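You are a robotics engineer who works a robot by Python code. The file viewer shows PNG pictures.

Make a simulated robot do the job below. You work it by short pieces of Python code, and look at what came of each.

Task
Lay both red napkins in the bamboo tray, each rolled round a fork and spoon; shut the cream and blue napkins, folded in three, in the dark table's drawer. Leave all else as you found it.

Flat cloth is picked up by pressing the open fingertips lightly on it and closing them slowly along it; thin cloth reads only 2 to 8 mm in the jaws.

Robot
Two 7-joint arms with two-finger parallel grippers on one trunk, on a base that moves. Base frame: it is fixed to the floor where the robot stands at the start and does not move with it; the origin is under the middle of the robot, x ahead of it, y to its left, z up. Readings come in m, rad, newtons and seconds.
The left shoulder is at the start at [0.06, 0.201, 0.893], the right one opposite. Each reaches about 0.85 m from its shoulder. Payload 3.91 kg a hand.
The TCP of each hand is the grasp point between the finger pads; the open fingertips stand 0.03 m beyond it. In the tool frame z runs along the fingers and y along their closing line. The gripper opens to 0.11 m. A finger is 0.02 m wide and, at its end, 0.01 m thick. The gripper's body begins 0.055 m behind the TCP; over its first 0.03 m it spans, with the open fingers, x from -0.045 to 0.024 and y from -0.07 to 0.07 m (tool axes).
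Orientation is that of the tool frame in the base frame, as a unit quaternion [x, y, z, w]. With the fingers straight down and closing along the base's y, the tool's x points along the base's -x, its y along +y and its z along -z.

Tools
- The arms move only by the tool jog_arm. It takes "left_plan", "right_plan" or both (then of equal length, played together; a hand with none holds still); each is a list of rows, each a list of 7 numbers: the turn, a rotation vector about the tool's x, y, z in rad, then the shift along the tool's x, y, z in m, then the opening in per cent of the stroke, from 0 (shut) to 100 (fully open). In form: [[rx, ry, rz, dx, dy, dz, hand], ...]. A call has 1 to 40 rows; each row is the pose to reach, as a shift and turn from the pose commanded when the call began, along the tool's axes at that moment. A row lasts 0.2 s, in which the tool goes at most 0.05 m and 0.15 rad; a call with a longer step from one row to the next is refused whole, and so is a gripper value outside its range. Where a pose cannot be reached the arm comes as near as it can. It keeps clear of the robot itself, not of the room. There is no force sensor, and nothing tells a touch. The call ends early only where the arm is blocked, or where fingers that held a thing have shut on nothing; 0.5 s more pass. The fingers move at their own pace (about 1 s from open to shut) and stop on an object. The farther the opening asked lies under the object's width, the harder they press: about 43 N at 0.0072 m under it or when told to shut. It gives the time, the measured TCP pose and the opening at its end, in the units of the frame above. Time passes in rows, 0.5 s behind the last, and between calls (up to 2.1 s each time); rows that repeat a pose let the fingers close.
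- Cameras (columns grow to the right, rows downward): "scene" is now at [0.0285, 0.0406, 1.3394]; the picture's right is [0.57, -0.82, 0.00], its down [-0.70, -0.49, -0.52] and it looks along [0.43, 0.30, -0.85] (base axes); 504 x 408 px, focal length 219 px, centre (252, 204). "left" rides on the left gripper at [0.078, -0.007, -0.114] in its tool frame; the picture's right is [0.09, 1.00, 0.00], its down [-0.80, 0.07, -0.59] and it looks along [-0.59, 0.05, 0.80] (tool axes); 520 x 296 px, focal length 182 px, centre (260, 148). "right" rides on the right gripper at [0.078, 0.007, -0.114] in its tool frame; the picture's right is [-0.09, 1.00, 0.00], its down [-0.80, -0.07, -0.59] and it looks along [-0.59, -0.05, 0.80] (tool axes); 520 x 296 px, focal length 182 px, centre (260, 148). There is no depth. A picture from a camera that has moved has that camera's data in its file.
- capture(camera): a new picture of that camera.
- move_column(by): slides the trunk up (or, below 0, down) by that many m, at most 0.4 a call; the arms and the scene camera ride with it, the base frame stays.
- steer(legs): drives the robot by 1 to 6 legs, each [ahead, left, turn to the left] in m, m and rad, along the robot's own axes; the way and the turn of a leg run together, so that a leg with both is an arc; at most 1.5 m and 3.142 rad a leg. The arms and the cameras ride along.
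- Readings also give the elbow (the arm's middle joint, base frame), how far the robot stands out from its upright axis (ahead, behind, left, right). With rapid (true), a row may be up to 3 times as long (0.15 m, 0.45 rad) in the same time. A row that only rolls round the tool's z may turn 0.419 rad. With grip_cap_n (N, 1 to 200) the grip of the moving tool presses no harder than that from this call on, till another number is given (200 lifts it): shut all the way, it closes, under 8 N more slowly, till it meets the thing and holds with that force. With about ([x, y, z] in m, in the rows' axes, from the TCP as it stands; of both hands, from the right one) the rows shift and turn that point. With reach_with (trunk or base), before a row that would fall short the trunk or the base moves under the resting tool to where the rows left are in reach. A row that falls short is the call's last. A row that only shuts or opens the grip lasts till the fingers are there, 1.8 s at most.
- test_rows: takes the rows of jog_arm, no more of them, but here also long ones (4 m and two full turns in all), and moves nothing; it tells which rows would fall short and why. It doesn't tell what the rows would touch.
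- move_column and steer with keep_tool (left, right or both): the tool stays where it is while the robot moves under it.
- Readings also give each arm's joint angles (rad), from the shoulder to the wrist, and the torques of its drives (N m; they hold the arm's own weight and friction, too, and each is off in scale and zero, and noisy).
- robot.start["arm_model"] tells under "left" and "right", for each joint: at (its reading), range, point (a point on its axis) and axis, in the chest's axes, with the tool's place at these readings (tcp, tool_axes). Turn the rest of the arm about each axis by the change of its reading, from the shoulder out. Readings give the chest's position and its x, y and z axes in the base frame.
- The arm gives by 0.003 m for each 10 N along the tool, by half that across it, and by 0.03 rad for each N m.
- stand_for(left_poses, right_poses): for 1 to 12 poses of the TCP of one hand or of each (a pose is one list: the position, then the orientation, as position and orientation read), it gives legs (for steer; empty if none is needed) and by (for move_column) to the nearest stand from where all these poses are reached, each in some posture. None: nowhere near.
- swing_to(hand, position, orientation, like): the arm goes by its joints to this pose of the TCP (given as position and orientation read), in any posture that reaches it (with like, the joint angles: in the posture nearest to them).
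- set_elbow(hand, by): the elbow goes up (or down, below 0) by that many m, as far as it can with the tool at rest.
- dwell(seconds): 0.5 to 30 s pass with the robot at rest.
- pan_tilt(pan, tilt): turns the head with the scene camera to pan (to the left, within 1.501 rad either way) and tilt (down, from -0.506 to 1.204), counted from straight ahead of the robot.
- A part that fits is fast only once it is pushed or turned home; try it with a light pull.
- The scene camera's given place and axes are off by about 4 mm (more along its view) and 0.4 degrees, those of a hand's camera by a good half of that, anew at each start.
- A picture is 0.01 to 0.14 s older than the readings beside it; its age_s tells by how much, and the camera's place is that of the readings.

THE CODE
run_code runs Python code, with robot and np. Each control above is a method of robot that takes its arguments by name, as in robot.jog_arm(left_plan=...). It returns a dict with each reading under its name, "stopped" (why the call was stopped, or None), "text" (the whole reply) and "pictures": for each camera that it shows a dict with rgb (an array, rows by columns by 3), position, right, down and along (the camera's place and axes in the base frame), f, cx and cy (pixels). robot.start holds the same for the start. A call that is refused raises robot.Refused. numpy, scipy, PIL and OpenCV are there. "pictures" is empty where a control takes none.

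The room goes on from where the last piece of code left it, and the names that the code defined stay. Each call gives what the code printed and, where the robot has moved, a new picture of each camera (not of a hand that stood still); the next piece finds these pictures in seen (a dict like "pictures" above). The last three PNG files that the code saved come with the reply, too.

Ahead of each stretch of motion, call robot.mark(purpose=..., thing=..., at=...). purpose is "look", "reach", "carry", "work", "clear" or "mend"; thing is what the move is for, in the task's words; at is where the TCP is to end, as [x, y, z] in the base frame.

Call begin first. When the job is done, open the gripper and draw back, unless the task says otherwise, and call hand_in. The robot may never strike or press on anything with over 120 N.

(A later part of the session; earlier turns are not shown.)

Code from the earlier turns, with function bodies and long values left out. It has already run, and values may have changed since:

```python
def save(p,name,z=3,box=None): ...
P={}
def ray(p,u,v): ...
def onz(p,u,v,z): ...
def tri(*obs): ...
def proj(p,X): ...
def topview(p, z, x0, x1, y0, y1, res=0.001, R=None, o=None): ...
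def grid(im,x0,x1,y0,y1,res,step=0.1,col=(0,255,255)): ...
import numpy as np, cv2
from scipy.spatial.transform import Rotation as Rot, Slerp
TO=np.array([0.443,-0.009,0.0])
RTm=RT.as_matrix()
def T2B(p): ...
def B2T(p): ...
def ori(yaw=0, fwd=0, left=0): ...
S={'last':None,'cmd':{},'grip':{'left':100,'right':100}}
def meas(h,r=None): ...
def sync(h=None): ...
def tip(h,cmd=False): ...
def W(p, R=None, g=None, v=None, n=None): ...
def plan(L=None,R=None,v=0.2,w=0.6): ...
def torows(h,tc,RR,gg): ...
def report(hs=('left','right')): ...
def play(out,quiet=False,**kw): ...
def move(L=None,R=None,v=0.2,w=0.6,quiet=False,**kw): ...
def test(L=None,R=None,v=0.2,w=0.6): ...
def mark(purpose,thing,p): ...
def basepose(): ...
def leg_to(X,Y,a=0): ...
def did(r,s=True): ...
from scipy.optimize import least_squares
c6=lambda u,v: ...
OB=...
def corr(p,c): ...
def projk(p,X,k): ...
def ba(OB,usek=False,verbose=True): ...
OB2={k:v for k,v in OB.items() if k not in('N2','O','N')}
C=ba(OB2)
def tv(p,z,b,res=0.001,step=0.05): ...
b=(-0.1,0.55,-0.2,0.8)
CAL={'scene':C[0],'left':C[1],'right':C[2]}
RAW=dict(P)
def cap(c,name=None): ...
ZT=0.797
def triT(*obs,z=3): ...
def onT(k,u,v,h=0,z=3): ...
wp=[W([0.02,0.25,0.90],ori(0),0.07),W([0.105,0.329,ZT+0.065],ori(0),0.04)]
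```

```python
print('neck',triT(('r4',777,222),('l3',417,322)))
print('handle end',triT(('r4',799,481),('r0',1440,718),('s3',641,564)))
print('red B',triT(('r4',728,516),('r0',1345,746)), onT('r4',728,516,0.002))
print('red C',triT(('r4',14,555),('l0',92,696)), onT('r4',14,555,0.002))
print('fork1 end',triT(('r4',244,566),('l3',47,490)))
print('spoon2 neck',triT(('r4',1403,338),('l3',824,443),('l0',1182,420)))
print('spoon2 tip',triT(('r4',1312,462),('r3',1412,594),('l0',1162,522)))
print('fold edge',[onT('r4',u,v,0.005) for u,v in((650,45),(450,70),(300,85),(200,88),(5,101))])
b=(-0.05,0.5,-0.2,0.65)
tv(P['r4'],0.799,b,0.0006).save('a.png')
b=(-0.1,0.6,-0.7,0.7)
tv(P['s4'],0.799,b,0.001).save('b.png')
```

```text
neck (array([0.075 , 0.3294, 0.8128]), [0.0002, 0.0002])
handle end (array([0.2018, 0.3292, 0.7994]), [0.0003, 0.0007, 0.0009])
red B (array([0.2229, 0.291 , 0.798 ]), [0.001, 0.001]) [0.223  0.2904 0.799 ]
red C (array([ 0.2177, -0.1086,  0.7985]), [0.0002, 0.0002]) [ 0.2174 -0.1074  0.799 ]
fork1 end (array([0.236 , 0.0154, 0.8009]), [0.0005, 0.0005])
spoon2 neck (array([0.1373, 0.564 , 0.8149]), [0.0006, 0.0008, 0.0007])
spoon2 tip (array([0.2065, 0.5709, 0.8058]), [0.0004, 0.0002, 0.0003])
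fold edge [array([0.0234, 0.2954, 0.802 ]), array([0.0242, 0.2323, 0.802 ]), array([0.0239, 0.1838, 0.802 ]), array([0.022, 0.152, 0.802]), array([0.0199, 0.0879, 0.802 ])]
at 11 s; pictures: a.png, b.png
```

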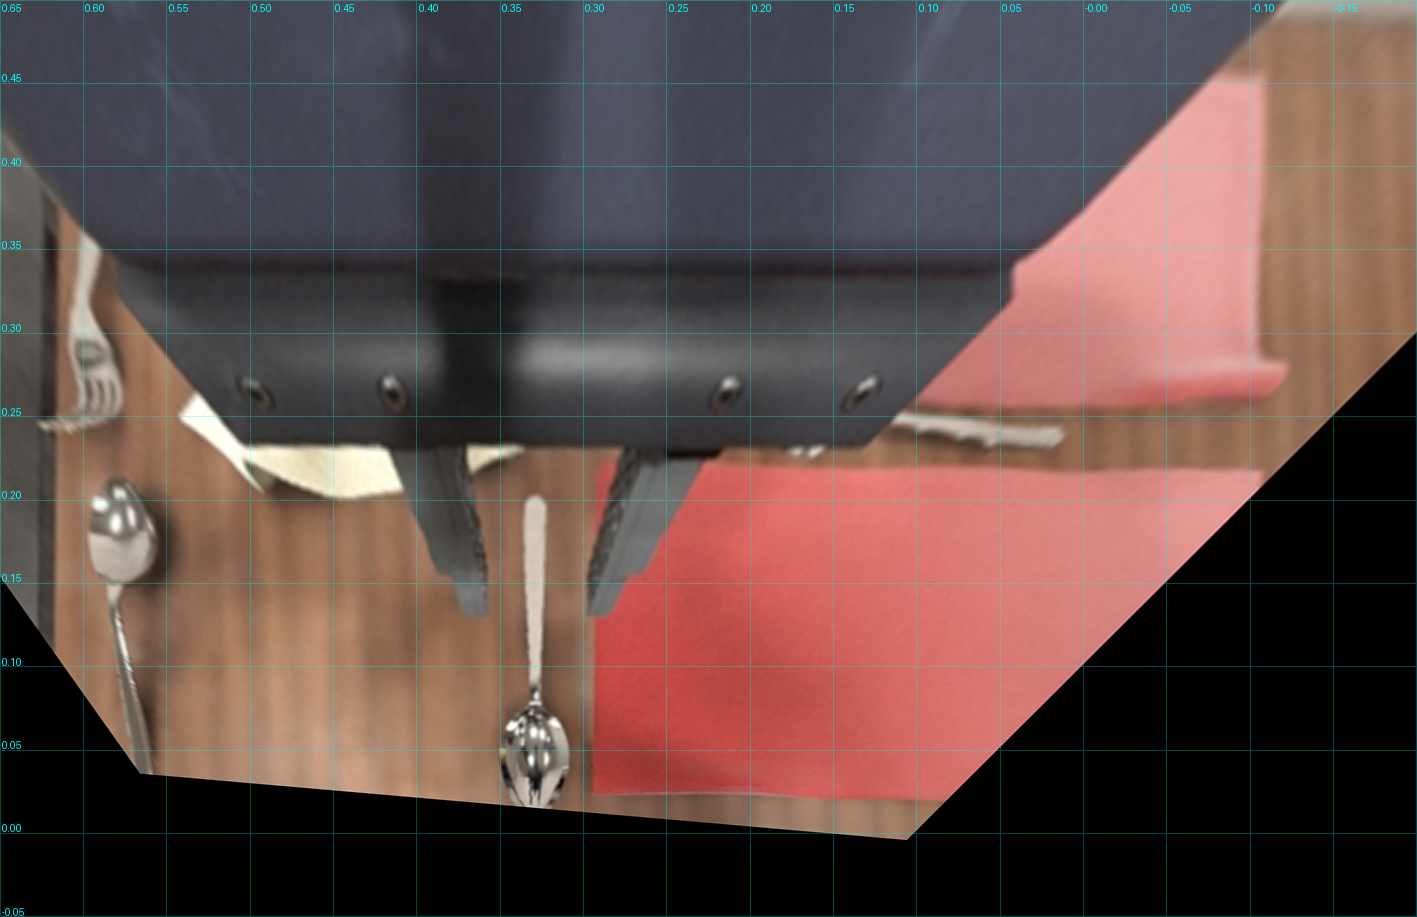

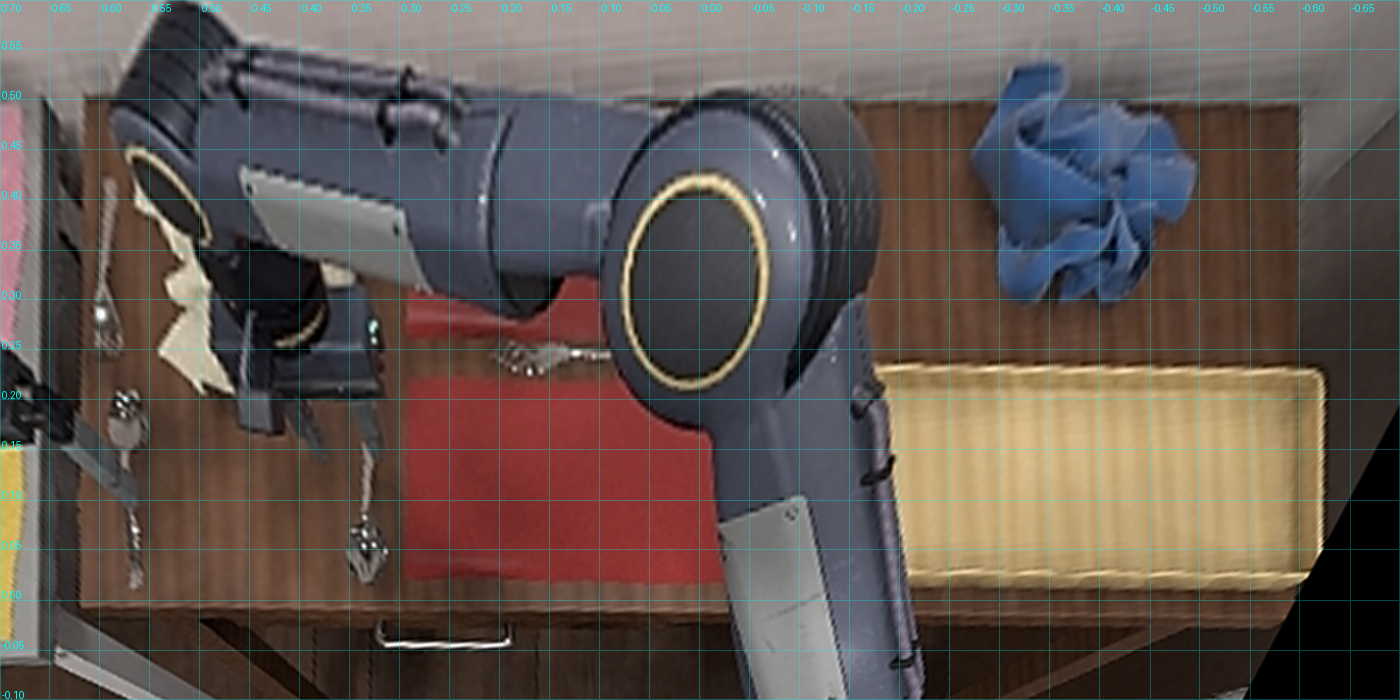

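```python
mark('reach','spoon',[0.098,0.3295,ZT+0.005])
move(R=[W([0.098,0.3298,ZT+0.005],ori(0),0.026,v=0.1),W(None,g=0.0,n=1)])
cap('right','r5');save(P['r5'],'a.png',3)
```

```text
right tip [0.0974 0.3287 0.8033] err mm [-0.7 -1.   1.3] deg [-0.2 -0.2  0. ] w 0.0058 q [-0.651, 1.267, 0.326, 1.044, -0.606, 1.194, 1.112] tq [-4.92, -16.7, 4.25, -6.27, -0.14, 0.04, 0.18] elb [-0.03  0.07  1.15]
t 13.0 stopped None chest [-0.348  0.123  0.992]
at 13 s; pictures: scene, right, a.png
```

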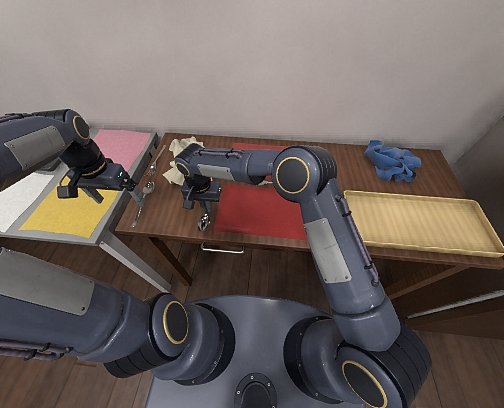

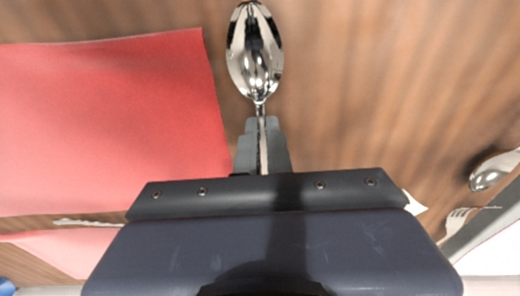

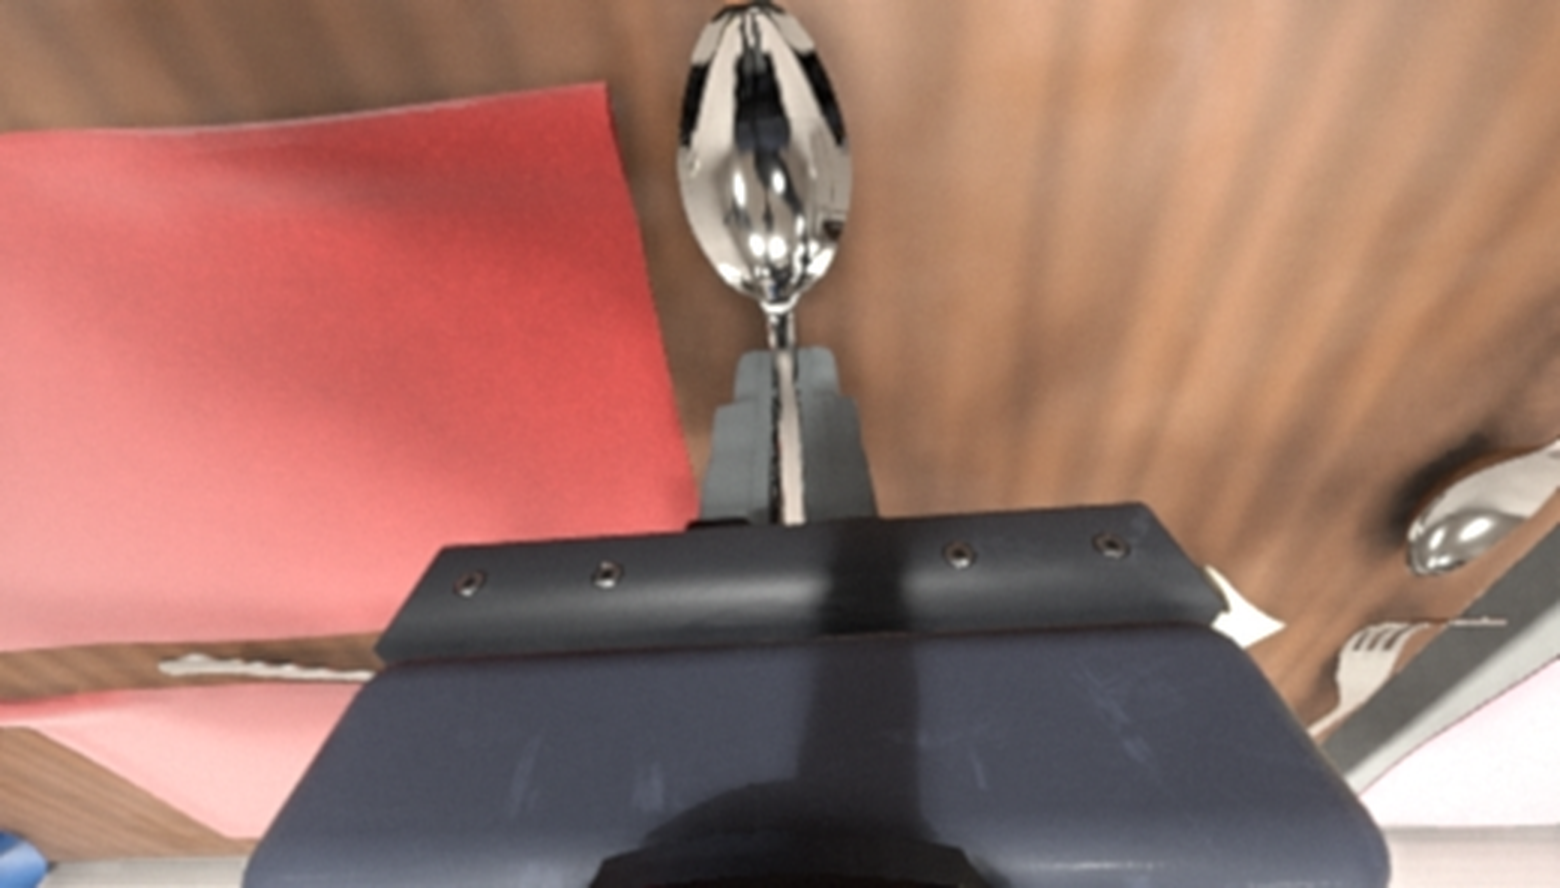

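```python
sync('right')
wp=[W([0.098,0.315,ZT+0.04],ori(3),v=0.12),W([0.096,0.06,ZT+0.045],ori(84)),W([0.0935,0.039,ZT+0.0105],ori(86.6),v=0.08)]
test(R=wp)
mark('carry','spoon',[0.0935,0.039,ZT+0.0105])
move(R=wp)
cap('right','r6');save(P['r6'],'a.png',3)
```

```text
19 rows: every row is in reach
right tip [0.0927 0.0394 0.8063] err mm [-0.6  0.3 -1.2] deg [ 0.2  0.4 -0.2] w 0.0058 q [0.103, 0.798, 0.592, 1.799, -0.899, 1.023, -0.511] tq [-4.66, -11.98, 5.34, -4.37, -0.24, 0.04, 0.2] elb [-0.05 -0.19  1.2 ]
t 17.2 stopped None chest [-0.348  0.122  0.991]
at 17 s; pictures: scene, right, a.png
```

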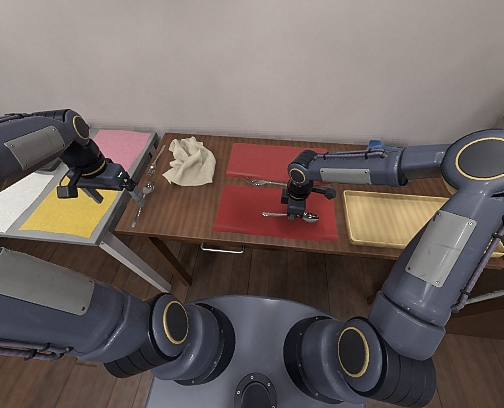

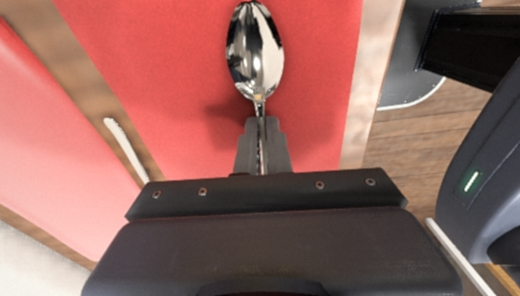

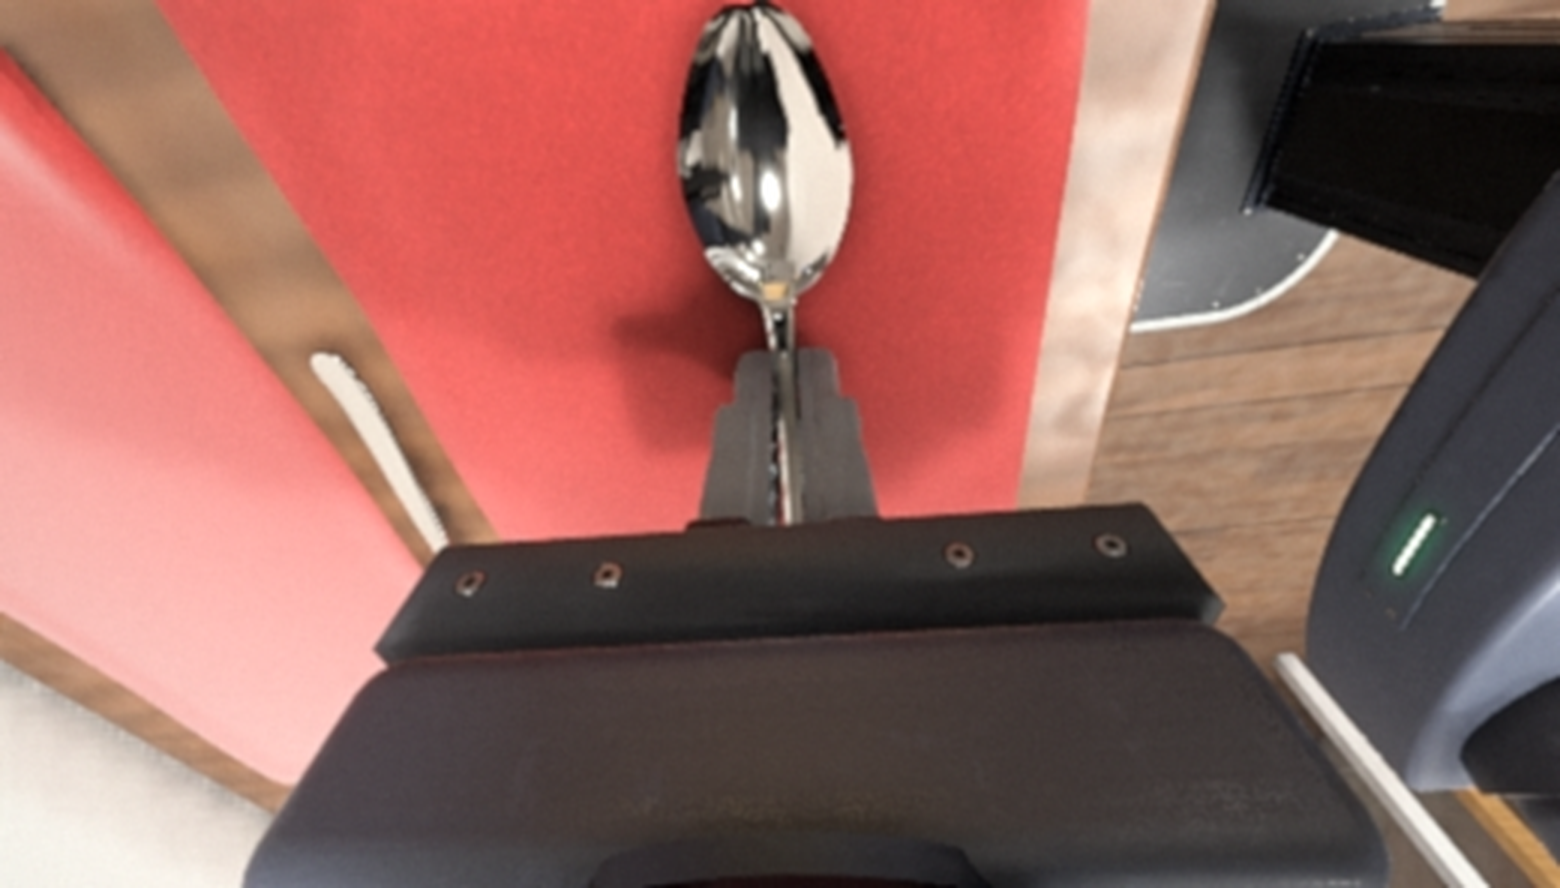

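```python
mark('clear','spoon',[0.04,-0.02,ZT+0.06])
move(R=[W(None,g=0.022,n=1)],quiet=True)
Rw=[W([0.0935,0.036,ZT+0.045],ori(87),0.026,v=0.12),W([0.04,-0.025,ZT+0.07],ori(90),0.03),W(None)]
Lw=[W([0.04,0.47,0.94],ori(-12),0.09),W([0.19,0.22,0.90],ori(-70),0.04),W([0.236,0.124,ZT+0.06],ori(-90),0.024)]
test(L=Lw,R=Rw)
mark('reach','fork',[0.236,0.124,ZT+0.06])
move(L=Lw,R=Rw)
cap('right','r7');cap('left','l7');cap('scene','s7');save(P['l7'],'a.png',3);save(P['r7'],'b.png',3)
```

```text
14 rows: every row is in reach
left tip [0.2356 0.1232 0.8581] err mm [-0.6 -0.7  1.1] deg [-0.1 -0.3  0. ] w 0.0238 q [-0.243, 1.054, 0.332, 1.023, -0.63, 1.307, -0.897] tq [-6.55, -16.75, 3.05, -4.62, -0.05, 0.0, 0.03] elb [-0.    0.31  1.17]
right tip [ 0.0397 -0.0254  0.8649] err mm [-0.3 -0.5 -2.1] deg [ 0.2  0.1 -0.2] w 0.0286 q [0.316, 0.49, 0.724, 2.005, -0.761, 1.049, -0.716] tq [-4.06, -9.51, 4.93, -5.14, -0.03, 0.15, 0.24] elb [-0.14 -0.23  1.26]
t 22.0 stopped None chest [-0.348  0.121  0.993]
at 22 s; pictures: scene, right, left, a.png, b.png
```

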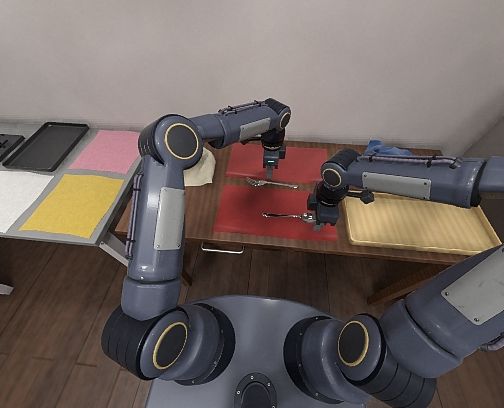

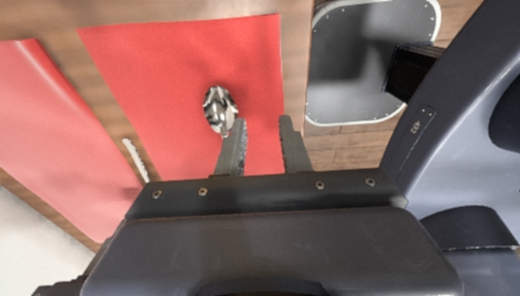

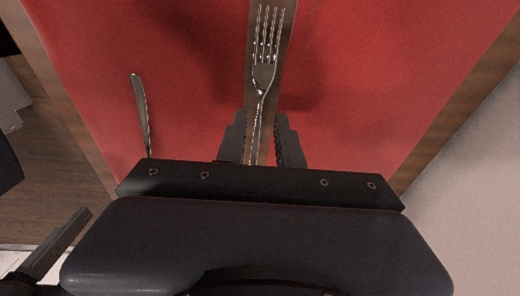

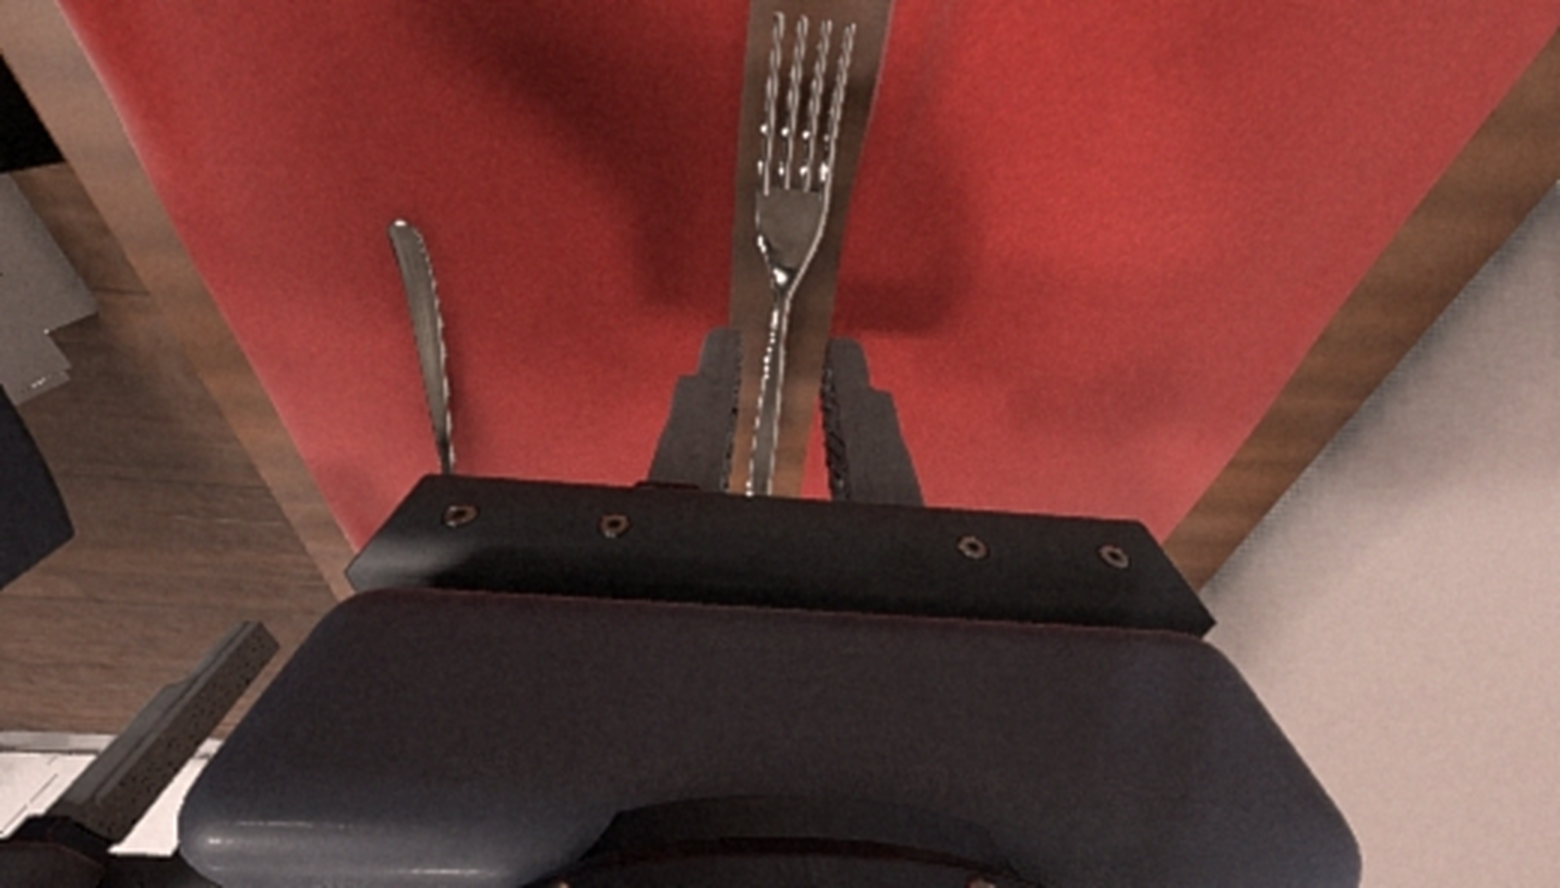

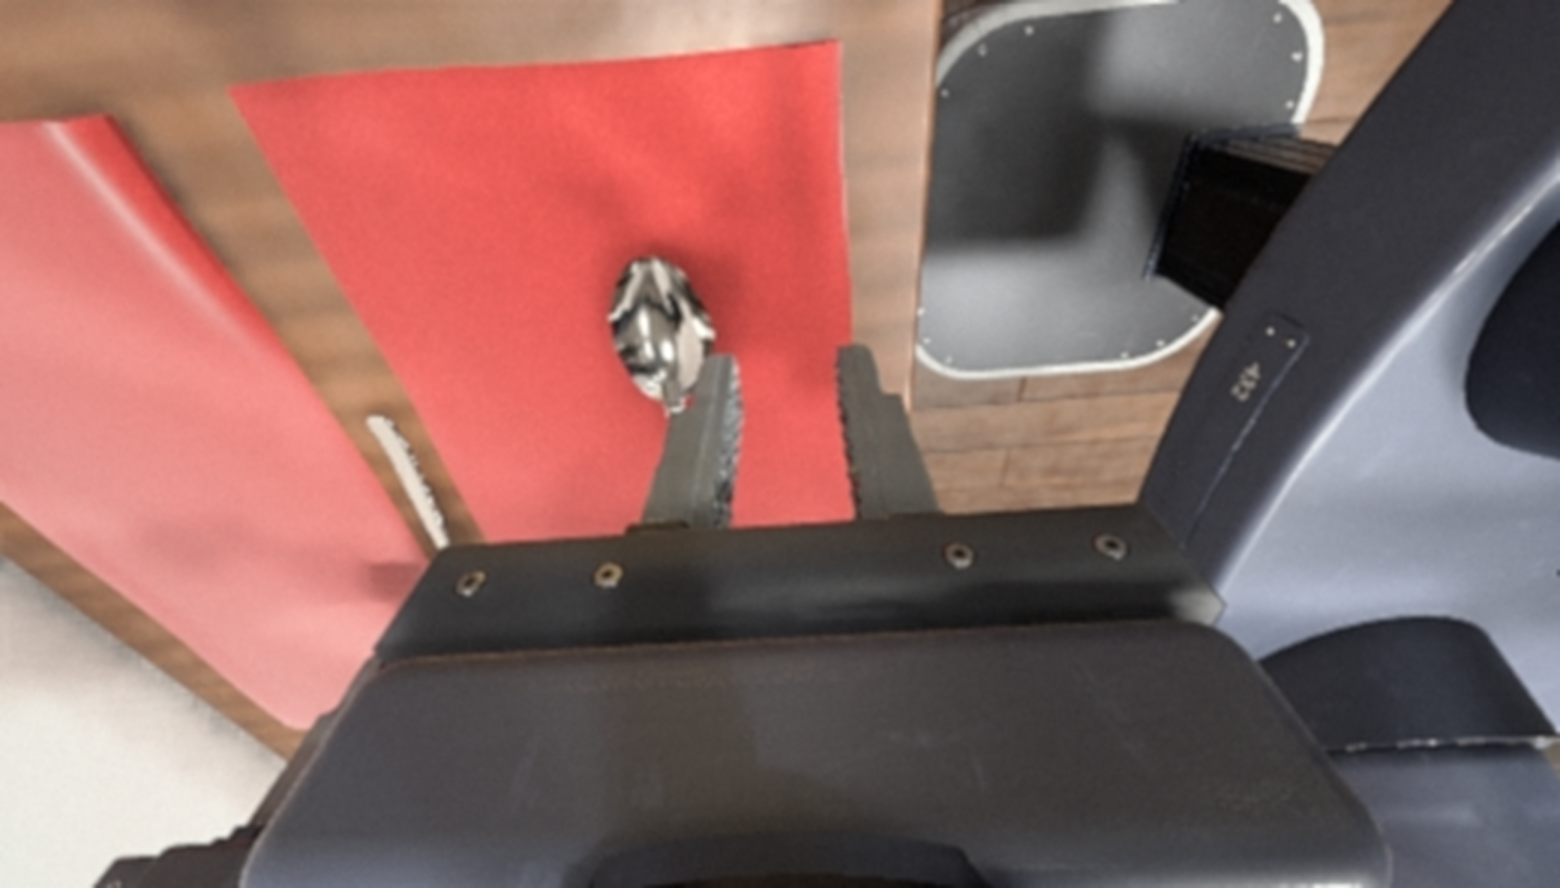

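```python
print('fork tip',onT('l7',816,19,0.022),'neck',onT('l7',782,290,0.015),onT('l7',768,400,0.016),onT('l7',760,490,0.011))
print('fork end',triT(('r7',375,416),('r6',320,354),('r4',244,566)))
print('spoon end',onT('l7',399,220,0.005),'tip',onT('r7',650,257,0.012),'neck',onT('r7',677,405,0.018))
print('fold R',[onT('r7',u,v,0.005) for u,v in((838,42),(845,200),(853,340))])
print('far R',[onT('r7',u,v,0.002) for u,v in((232,90),(350,330),(480,538))])
print('fold L',[onT('l7',u,v,0.005) for u,v in((62,0),(150,180),(250,370),(350,545))])
print('far L',[onT('l7',u,v,0.002) for u,v in((750,5),(735,200),(729,320))])
print('far napkin fold',[onT('l7',u,v,0.004) for u,v in((893,5),(865,140),(835,280),(800,490))])
save(P['r7'],'a.png',6,(0,0,200,150))
```

```text
fork tip [0.2385 0.2037 0.819 ] neck [0.2365 0.1256 0.812 ] [0.235  0.0788 0.813 ] [0.2352 0.0246 0.808 ]
fork end (array([0.2318, 0.0176, 0.8   ]), [0.0019, 0.0014, 0.0031])
spoon end [0.0998 0.1353 0.802 ] tip [ 0.0851 -0.0445  0.809 ] neck [0.0866 0.0153 0.815 ]
fold R [array([ 0.0147, -0.101 ,  0.802 ]), array([ 0.0135, -0.0557,  0.802 ]), array([ 0.0114, -0.0011,  0.802 ])]
far R [array([ 0.2091, -0.1065,  0.799 ]), array([ 0.2178, -0.0237,  0.799 ]), array([0.2156, 0.0996, 0.799 ])]
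fold L [array([0.0235, 0.1891, 0.802 ]), array([0.0202, 0.1413, 0.802 ]), array([0.0182, 0.0679, 0.802 ]), array([ 0.0193, -0.0388,  0.802 ])]
far L [array([0.2199, 0.2056, 0.799 ]), array([0.2176, 0.1517, 0.799 ]), array([0.217 , 0.1064, 0.799 ])]
far napkin fold [array([0.2613, 0.2093, 0.801 ]), array([0.2595, 0.1744, 0.801 ]), array([0.2567, 0.127 , 0.801 ]), array([0.2552, 0.0201, 0.801 ])]
at 22 s; pictures: a.png
```

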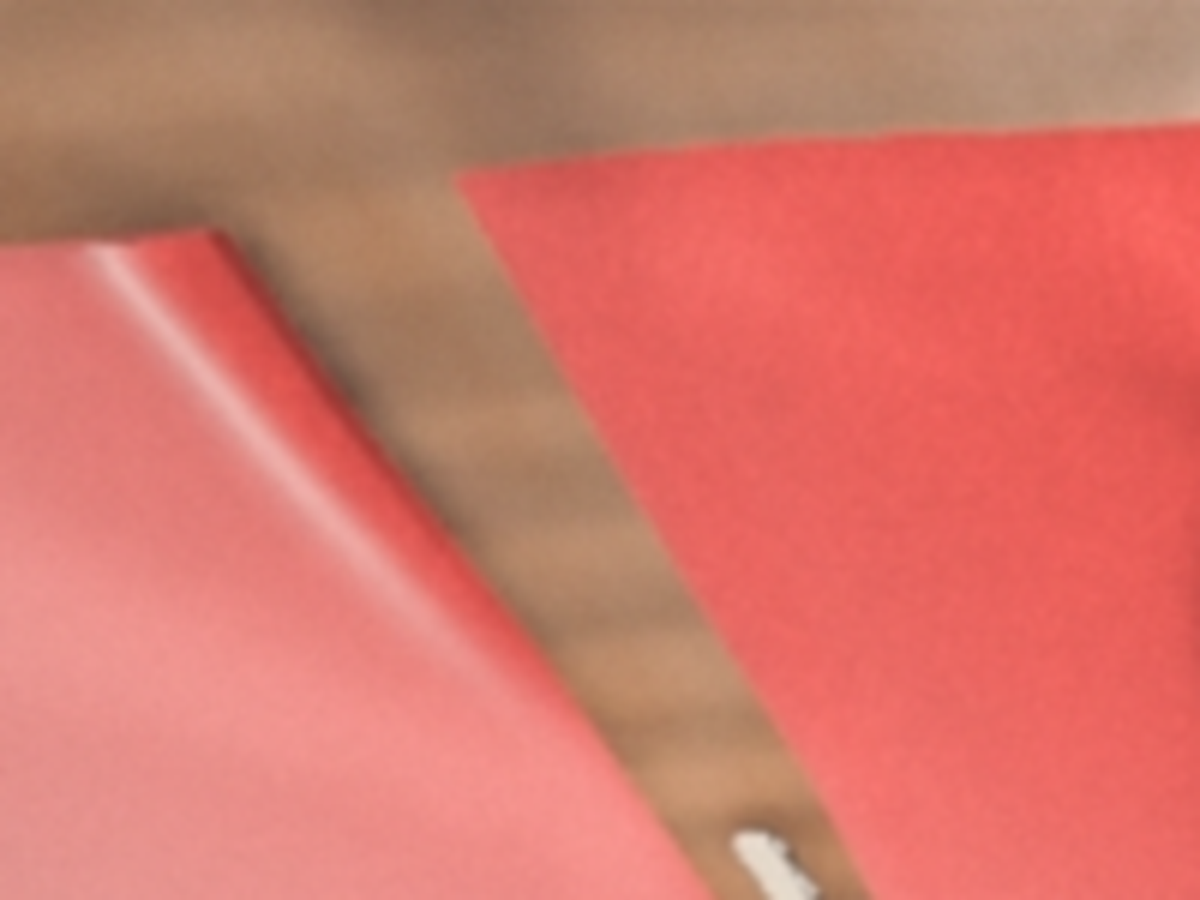

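```python
OB2['B'].update(r4=(728,516));OB2['C'].update(r4=(14,555),r7=(232,90))
OB2['L'].update(r4=(244,566),r5=(158,666),r6=(318,353),r7=(373,416))
OB2['H'].update(r4=(799,481));OB2['G'].pop('r3',None)
for k in('s0','s2','s3','s1'): OB2['G'].pop(k,None)
OB2['n1']=dict(r4=(777,222),l3=(417,322))
OB2['n2']=dict(r4=(1403,338),l3=(824,443),l0=(1182,420))
OB2['t2']=dict(r4=(1312,462),r3=(1412,594),l0=(1162,522),r5=(1428,576))
TP={'sc1':((459,516),(469,583)),'sc2':((613,526),(608,575)),'sc3':((973,548),(959,555)),'sc4':((1114,557),(1111,546)),
    'f1':((587,318),(601,366)),'f2':((975,349),(977,336))}
def toolcam(k,h):
    p=RAW[k];st=p['state'];Rr=Rot.from_quat(st[h+'_orientation']).inv()
    return dict(p,position=Rr.apply(p['position']-np.array(st[h+'_position'])),right=Rr.apply(p['right']),down=Rr.apply(p['down']),along=Rr.apply(p['along']))
TC={'l':toolcam('l3','left'),'r':toolcam('r3','right')}
def ba2(OB):
    names=list(OB);X0=[tri(*[(RAW[k],u/3,v/3) for k,(u,v) in OB[n].items()])[0] for n in names]
    ci={'s':0,'l':1,'r':2};sg=np.array([[.007]*3+[.004]*2+[.006],[.004]*3+[.0025]*3,[.004]*3+[.0025]*3])
    def f(x,full=False):
        C=x[:18].reshape(3,6)*sg;t=x[18:25];X=x[25:].reshape(-1,3);res=[]
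        Q={k:corr(RAW[k],C[ci[k[0]]]) for k in set(k for n in names for k in OB[n])}
        for n,Xi in zip(names,X):
            for k,uv in OB[n].items():
                e=proj(Q[k],Xi)-np.array(uv)/3;res+=list(e/0.7)
                if full and np.abs(e).max()>1.2: print(n,k,e.round(1))
        pts={'sc1':[t[0],-t[1],t[3]],'sc2':[t[0],-t[2],t[3]],'sc3':[t[0],t[2],t[3]],'sc4':[t[0],t[1],t[3]],'f1':[t[4],-t[5],t[6]],'f2':[t[4],t[5],t[6]]}
        for j,c in enumerate('lr'):
            q=corr(TC[c],C[ci[c]])
            for n in pts:
                e=proj(q,pts[n])-np.array(TP[n][j])/3;res+=list(e/0.5)
                if full and np.abs(e).max()>0.8: print(n,c,e.round(1))
        return np.r_[res,x[:18],(t[[0,4,5,6]]-[0.024,0.01,0.055,0.03])/[0.003,0.001,0.001,0.001]]
    so=least_squares(f,np.r_[np.zeros(18),0.024,0.04,0.02,-0.06,0.01,0.055,0.03,np.ravel(X0)],loss='soft_l1',x_scale=np.r_[np.ones(18),0.003*np.ones(7+3*len(names))])
    C=so.x[:18].reshape(3,6)*sg;f(so.x,True);print('cost',so.cost);print(C,so.x[18:25])
    for n,Xi in zip(names,so.x[25:].reshape(-1,3)): print(n,B2T(Xi))
    return C
C=ba2(OB2)
for k in ('r6','r7','l7','r4'):
    h={'l':'left','r':'right'}[k[0]];t=toolcam(k,h);print(k,t['position'],t['along'],RAW[k]['state']['robot x, y, heading'])
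```

```text
f1 r [-1.   0.2]
cost 24.549630655058575
[[-0.0088 -0.0023  0.0036 -0.0059  0.0049  0.0044]
 [-0.0036 -0.0048  0.0014  0.0002  0.0004 -0.0002]
 [ 0.0024  0.0005  0.0009 -0.0023 -0.0029 -0.0015]] [ 0.024   0.044   0.0242 -0.0633  0.0094  0.0552  0.0297]
B [0.2179 0.2892 0.7981]
C [ 0.2126 -0.1101  0.797 ]
D [ 0.4505 -0.1144  0.7983]
E [0.4631 0.2882 0.7939]
F [-0.0043  0.6205  0.7934]
G [0.0086 0.3283 0.812 ]
H [0.1979 0.3275 0.7989]
I [0.0104 0.5633 0.798 ]
J [-0.0061  0.3433  0.7047]
K [-0.0074  0.1996  0.7018]
L [0.2318 0.0131 0.7996]
RR [ 0.0176 -0.1072  0.7999]
n1 [0.0722 0.3279 0.811 ]
n2 [0.1337 0.5612 0.8159]
t2 [0.2024 0.5678 0.8068]
r6 [ 0.0773  0.0073 -0.1143] [-0.591  -0.0524  0.805 ] [0.0728, -0.0105, 0.33]
r7 [ 0.0774  0.0072 -0.1143] [-0.5917 -0.0526  0.8044] [0.0728, -0.0105, 0.33]
l7 [ 0.0779 -0.0065 -0.1142] [-0.5934  0.0517  0.8033] [0.0728, -0.0105, 0.33]
r4 [ 0.078   0.0073 -0.1141] [-0.5925 -0.054   0.8038] [0.0728, -0.0105, 0.33]
at 22 s; pictures: none, as the robot has not moved
```

```python
def setcal(C):
    CAL.update(scene=C[0],left=C[1],right=C[2])
    for k in list(RAW): P[k]=corr(RAW[k],CAL[{'s':'scene','l':'left','r':'right'}[k[0]]])
setcal(C);ZT=0.796
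print('fork tip',onT('l7',816,19,0.022),'neck',onT('l7',782,290,0.015),onT('l7',768,400,0.016),onT('l7',760,490,0.011))
print('spoon end',onT('l7',399,220,0.005),'tip',onT('r7',650,257,0.012),'neck',onT('r7',677,405,0.018))
print('fold R',[onT('r7',u,v,0.005) for u,v in((838,42),(845,200),(853,340))])
print('fold L',[onT('l7',u,v,0.005) for u,v in((62,0),(150,180),(250,370),(350,545))])
print('far L',[onT('l7',u,v,0.002) for u,v in((750,5),(735,200),(729,320))])
sync()
g=onT('l7',778,320,0.016);print(g)
mark('reach','fork',[g[0],0.114,ZT+0.008])
move(L=[W([g[0],0.114,ZT+0.008],ori(-90.8),0.02,v=0.1),W(None,g=0.0,n=1)])
cap('left','l8');save(P['l8'],'a.png',3)
```

```text
fork tip [0.2381 0.2052 0.818 ] neck [0.2357 0.1274 0.811 ] [0.234  0.0809 0.812 ] [0.2339 0.0269 0.807 ]
spoon end [0.0994 0.1377 0.801 ] tip [ 0.0868 -0.0478  0.808 ] neck [0.0884 0.0122 0.814 ]
fold R [array([ 0.0161, -0.1044,  0.801 ]), array([ 0.015 , -0.0589,  0.801 ]), array([ 0.0129, -0.0043,  0.801 ])]
fold L [array([0.0235, 0.1917, 0.801 ]), array([0.02 , 0.144, 0.801]), array([0.0176, 0.0707, 0.801 ]), array([ 0.0183, -0.0357,  0.801 ])]
far L [array([0.2195, 0.2072, 0.798 ]), array([0.217 , 0.1535, 0.798 ]), array([0.2162, 0.1083, 0.798 ])]
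[0.2352 0.1162 0.812 ]
left tip [0.2349 0.1147 0.8044] err mm [-0.1  0.7  0.4] deg [ 0.1  0.3 -0. ] w 0.0058 q [-0.234, 1.14, 0.309, 1.038, -0.649, 1.216, -0.888] tq [-7.31, -17.7, 3.04, -3.91, -0.06, -0.1, 0.07] elb [0.01 0.3  1.15]
t 23.9 stopped None chest [-0.348  0.121  0.993]
at 24 s; pictures: scene, left, a.png
```

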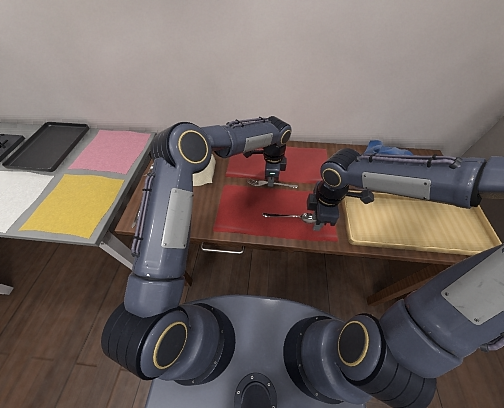

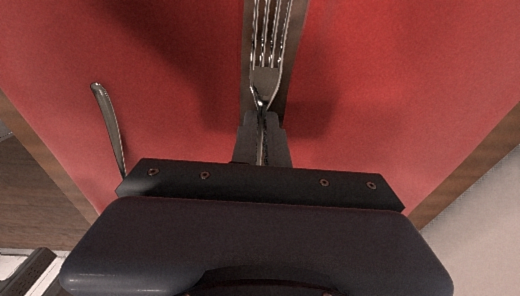

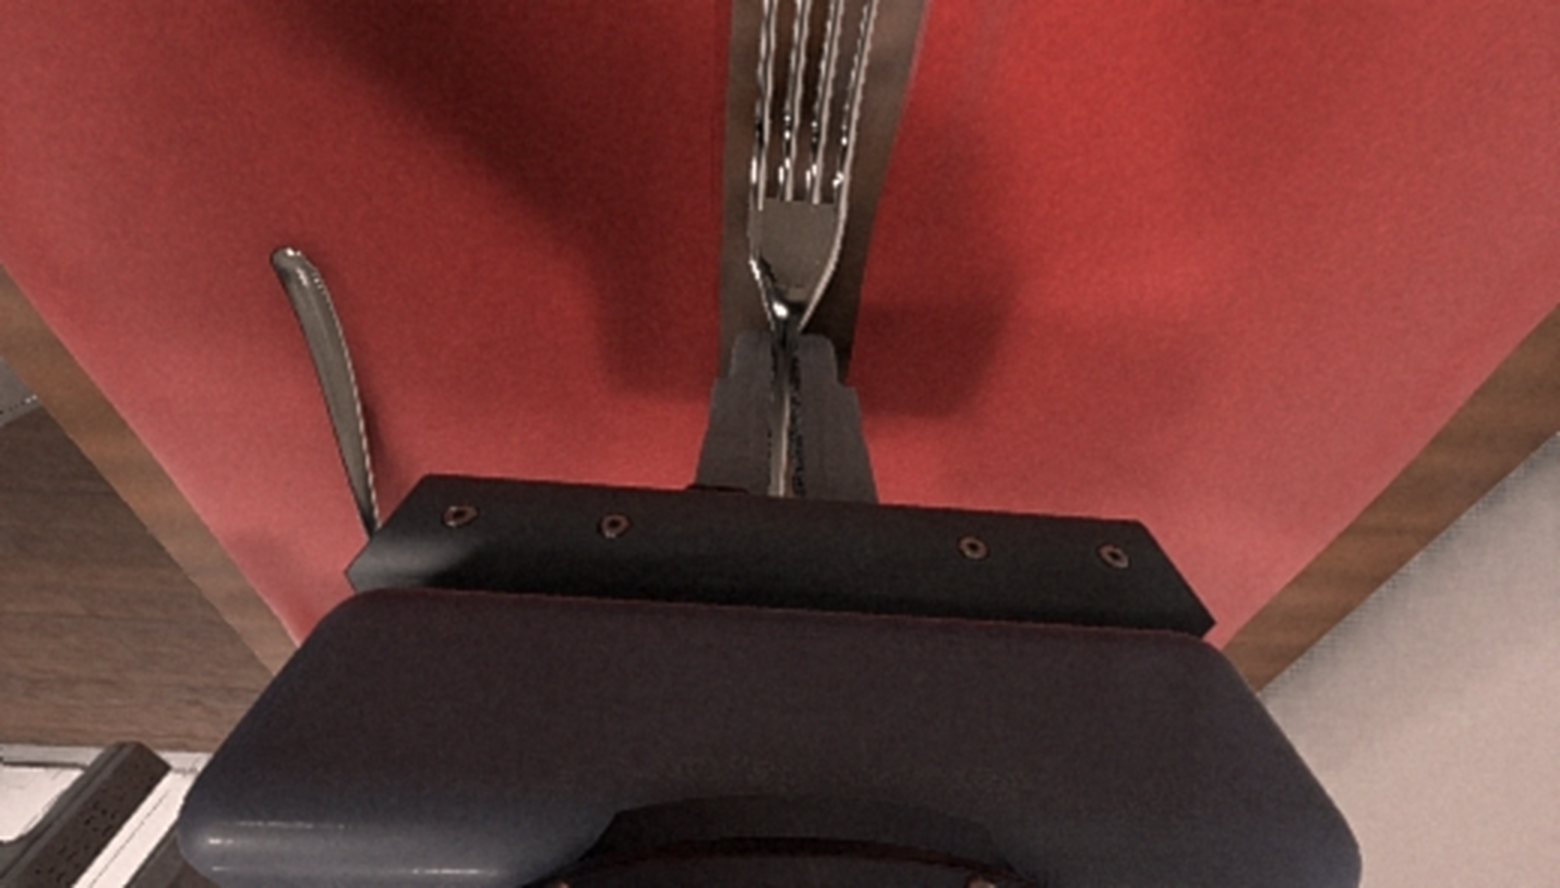

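```python
mark('carry','fork',[0.0865,0.145,ZT+0.0125])
move(L=[W([0.232,0.115,ZT+0.04],v=0.12),W([0.095,0.143,ZT+0.042],ori(-94),v=0.15),W([0.0865,0.145,ZT+0.0125],ori(-94.2),v=0.07)])
cap('left','l9')
mark('clear','fork',[0.036,0.2,ZT+0.05])
move(L=[W(None,g=0.02,n=1)],quiet=True)
move(L=[W([0.0865,0.147,ZT+0.042],v=0.12),W([0.036,0.2,ZT+0.05],ori(-90),0.028)])
cap('left','l10');cap('scene','s10');cap('right','r10');save(P['l10'],'a.png',3);save(P['s10'],'b.png',8,(190,130,370,260))
```

```text
left tip [0.0859 0.1455 0.8095] err mm [-0.5  0.5  1. ] deg [ 0.   0.2 -0. ] w 0.0058 q [-0.215, 0.794, 0.328, 1.751, -0.696, 0.932, -0.661] tq [-5.03, -12.29, 3.09, -3.47, -0.14, -0.17, 0.01] elb [-0.05  0.35  1.23]
t 26.3 stopped None chest [-0.348  0.121  0.991]
left tip [0.0359 0.2003 0.8466] err mm [-0.   0.3  0.6] deg [ 0.   0.2 -0.1] w 0.0277 q [-0.138, 0.545, 0.349, 1.977, -0.632, 0.922, -0.654] tq [-4.89, -10.24, 3.06, -3.47, 0.01, 0.01, 0.05] elb [-0.12  0.4   1.27]
t 28.4 stopped None chest [-0.348  0.121  0.991]
at 28 s; pictures: scene, left, a.png, b.png
```

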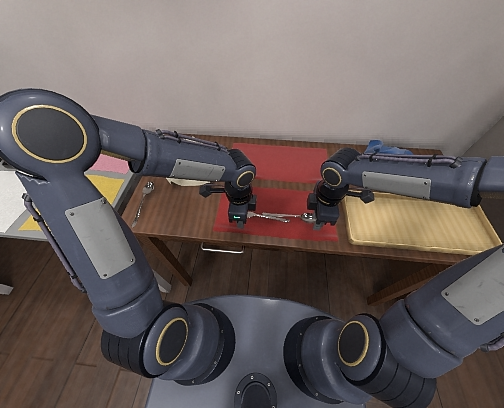

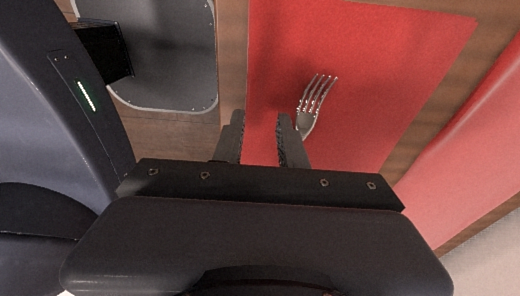

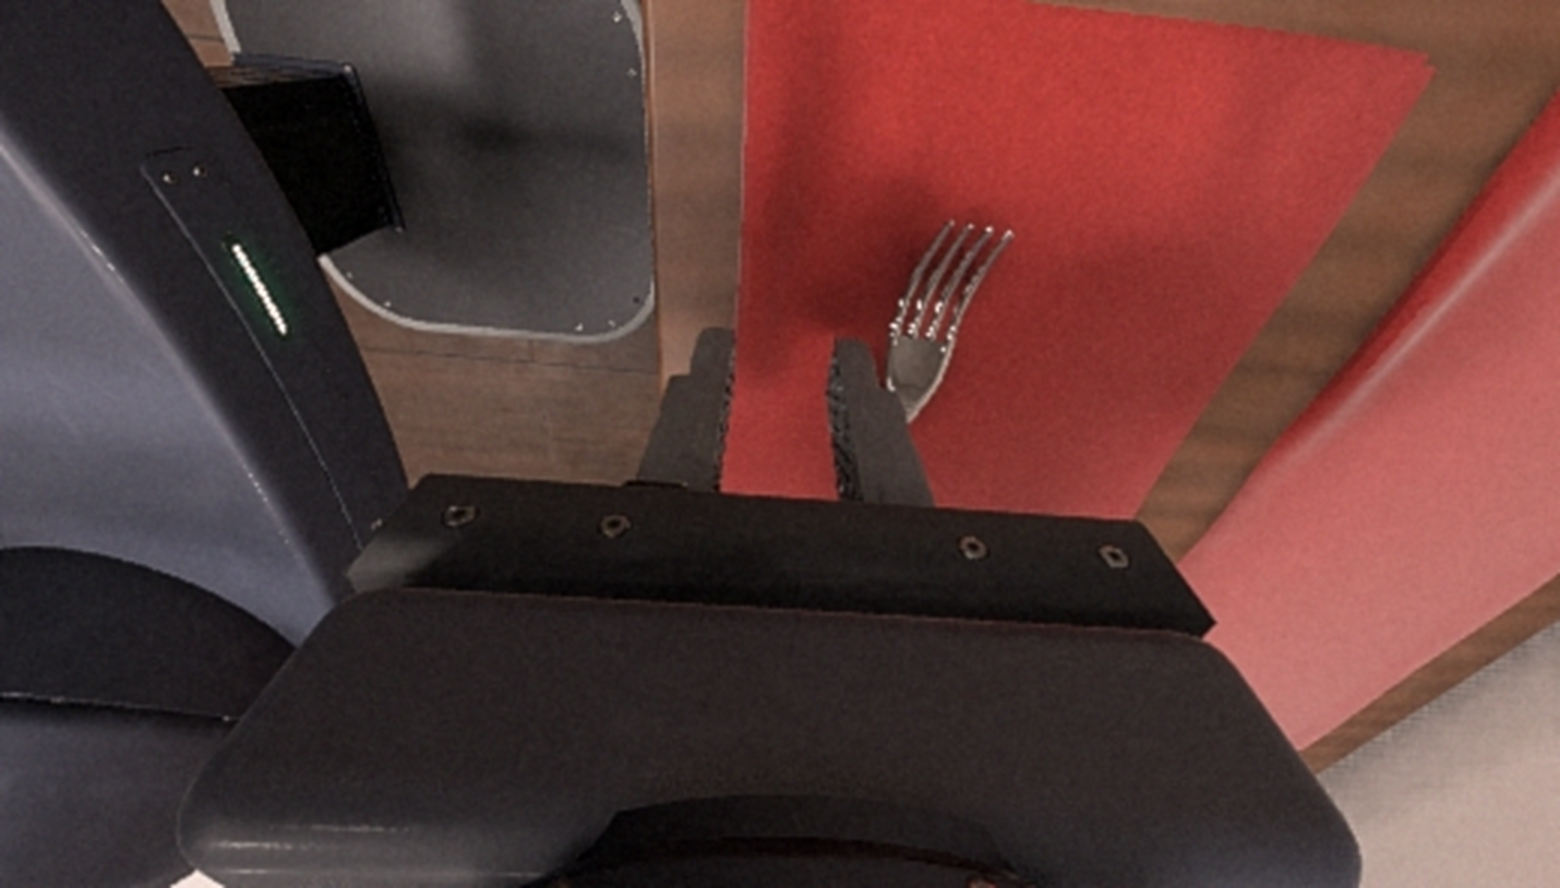

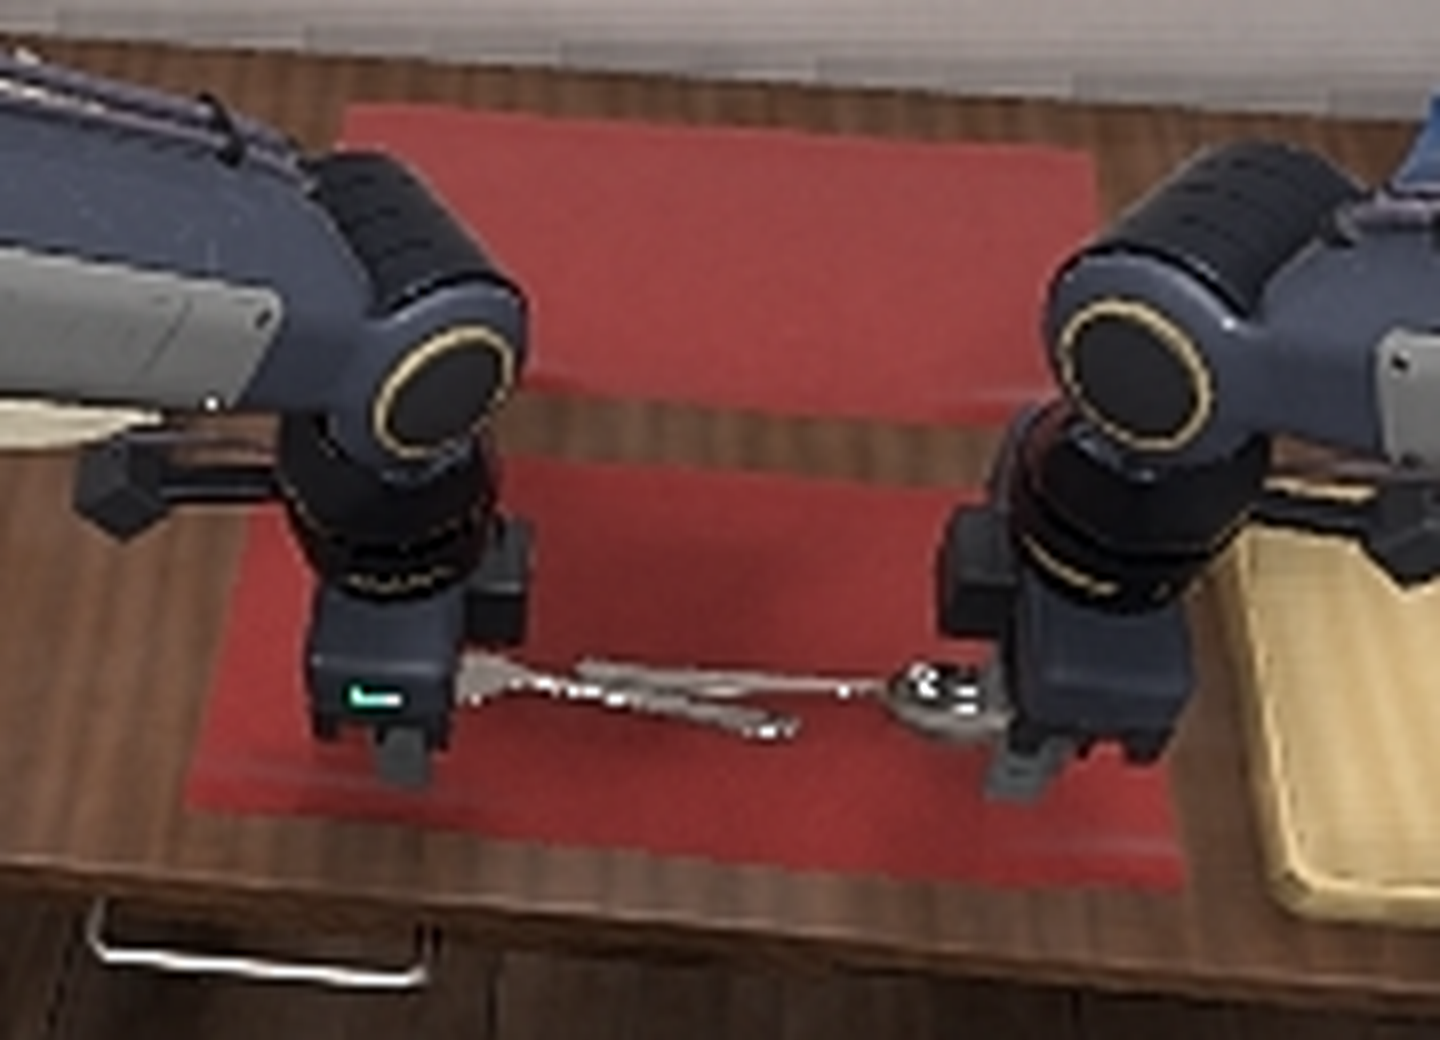

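```python
print([onT('l10',u,v,0.005) for u,v in((748,5),(742,200),(736,320),(722,490))],onT('l10',980,228,0.024))
sync()
mark('reach','red napkin',[0.033,0.2,ZT])
move(L=[W([0.033,0.2,ZT+0.015],ori(-90),0.028,v=0.1),W([0.033,0.2,ZT+0.0005],v=0.03)],R=[W([0.0245,-0.02,ZT+0.015],ori(90),0.028,v=0.1),W([0.0245,-0.02,ZT+0.0005],v=0.03)])
def both(n,z=4,box=(140,0,400,190)):
    a=cap('left','l'+n);b=cap('right','r'+n);cap('scene','s'+n)
    im=np.hstack([a['rgb'][box[1]:box[3],box[0]:box[2]],b['rgb'][box[1]:box[3],box[0]:box[2]]]);save(im,'a.png',z)
both('11',3)
```

```text
[array([0.0198, 0.2839, 0.801 ]), array([0.0202, 0.2342, 0.801 ]), array([0.0196, 0.1922, 0.801 ]), array([0.016 , 0.1074, 0.801 ])] [0.093  0.2366 0.82  ]
left tip [0.0329 0.1995 0.8011] err mm [-0.2 -0.4  4.6] deg [-0.1 -0.1 -0.2] w 0.0277 q [-0.154, 0.642, 0.283, 2.019, -0.73, 0.784, -0.578] tq [-3.59, -6.53, 1.49, -1.11, -0.04, -0.25, 0.11] elb [-0.09  0.39  1.26]
right tip [ 0.0245 -0.0196  0.8011] err mm [-0.1  0.3  4.6] deg [ 0.1 -0.2  0.2] w 0.0284 q [0.269, 0.609, 0.607, 2.105, -0.935, 0.878, -0.565] tq [-3.28, -6.49, 2.11, -2.58, -0.19, -0.39, 0.16] elb [-0.11 -0.22  1.23]
t 29.8 stopped None chest [-0.349  0.121  0.992]
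at 30 s; pictures: scene, right, left, a.png
```

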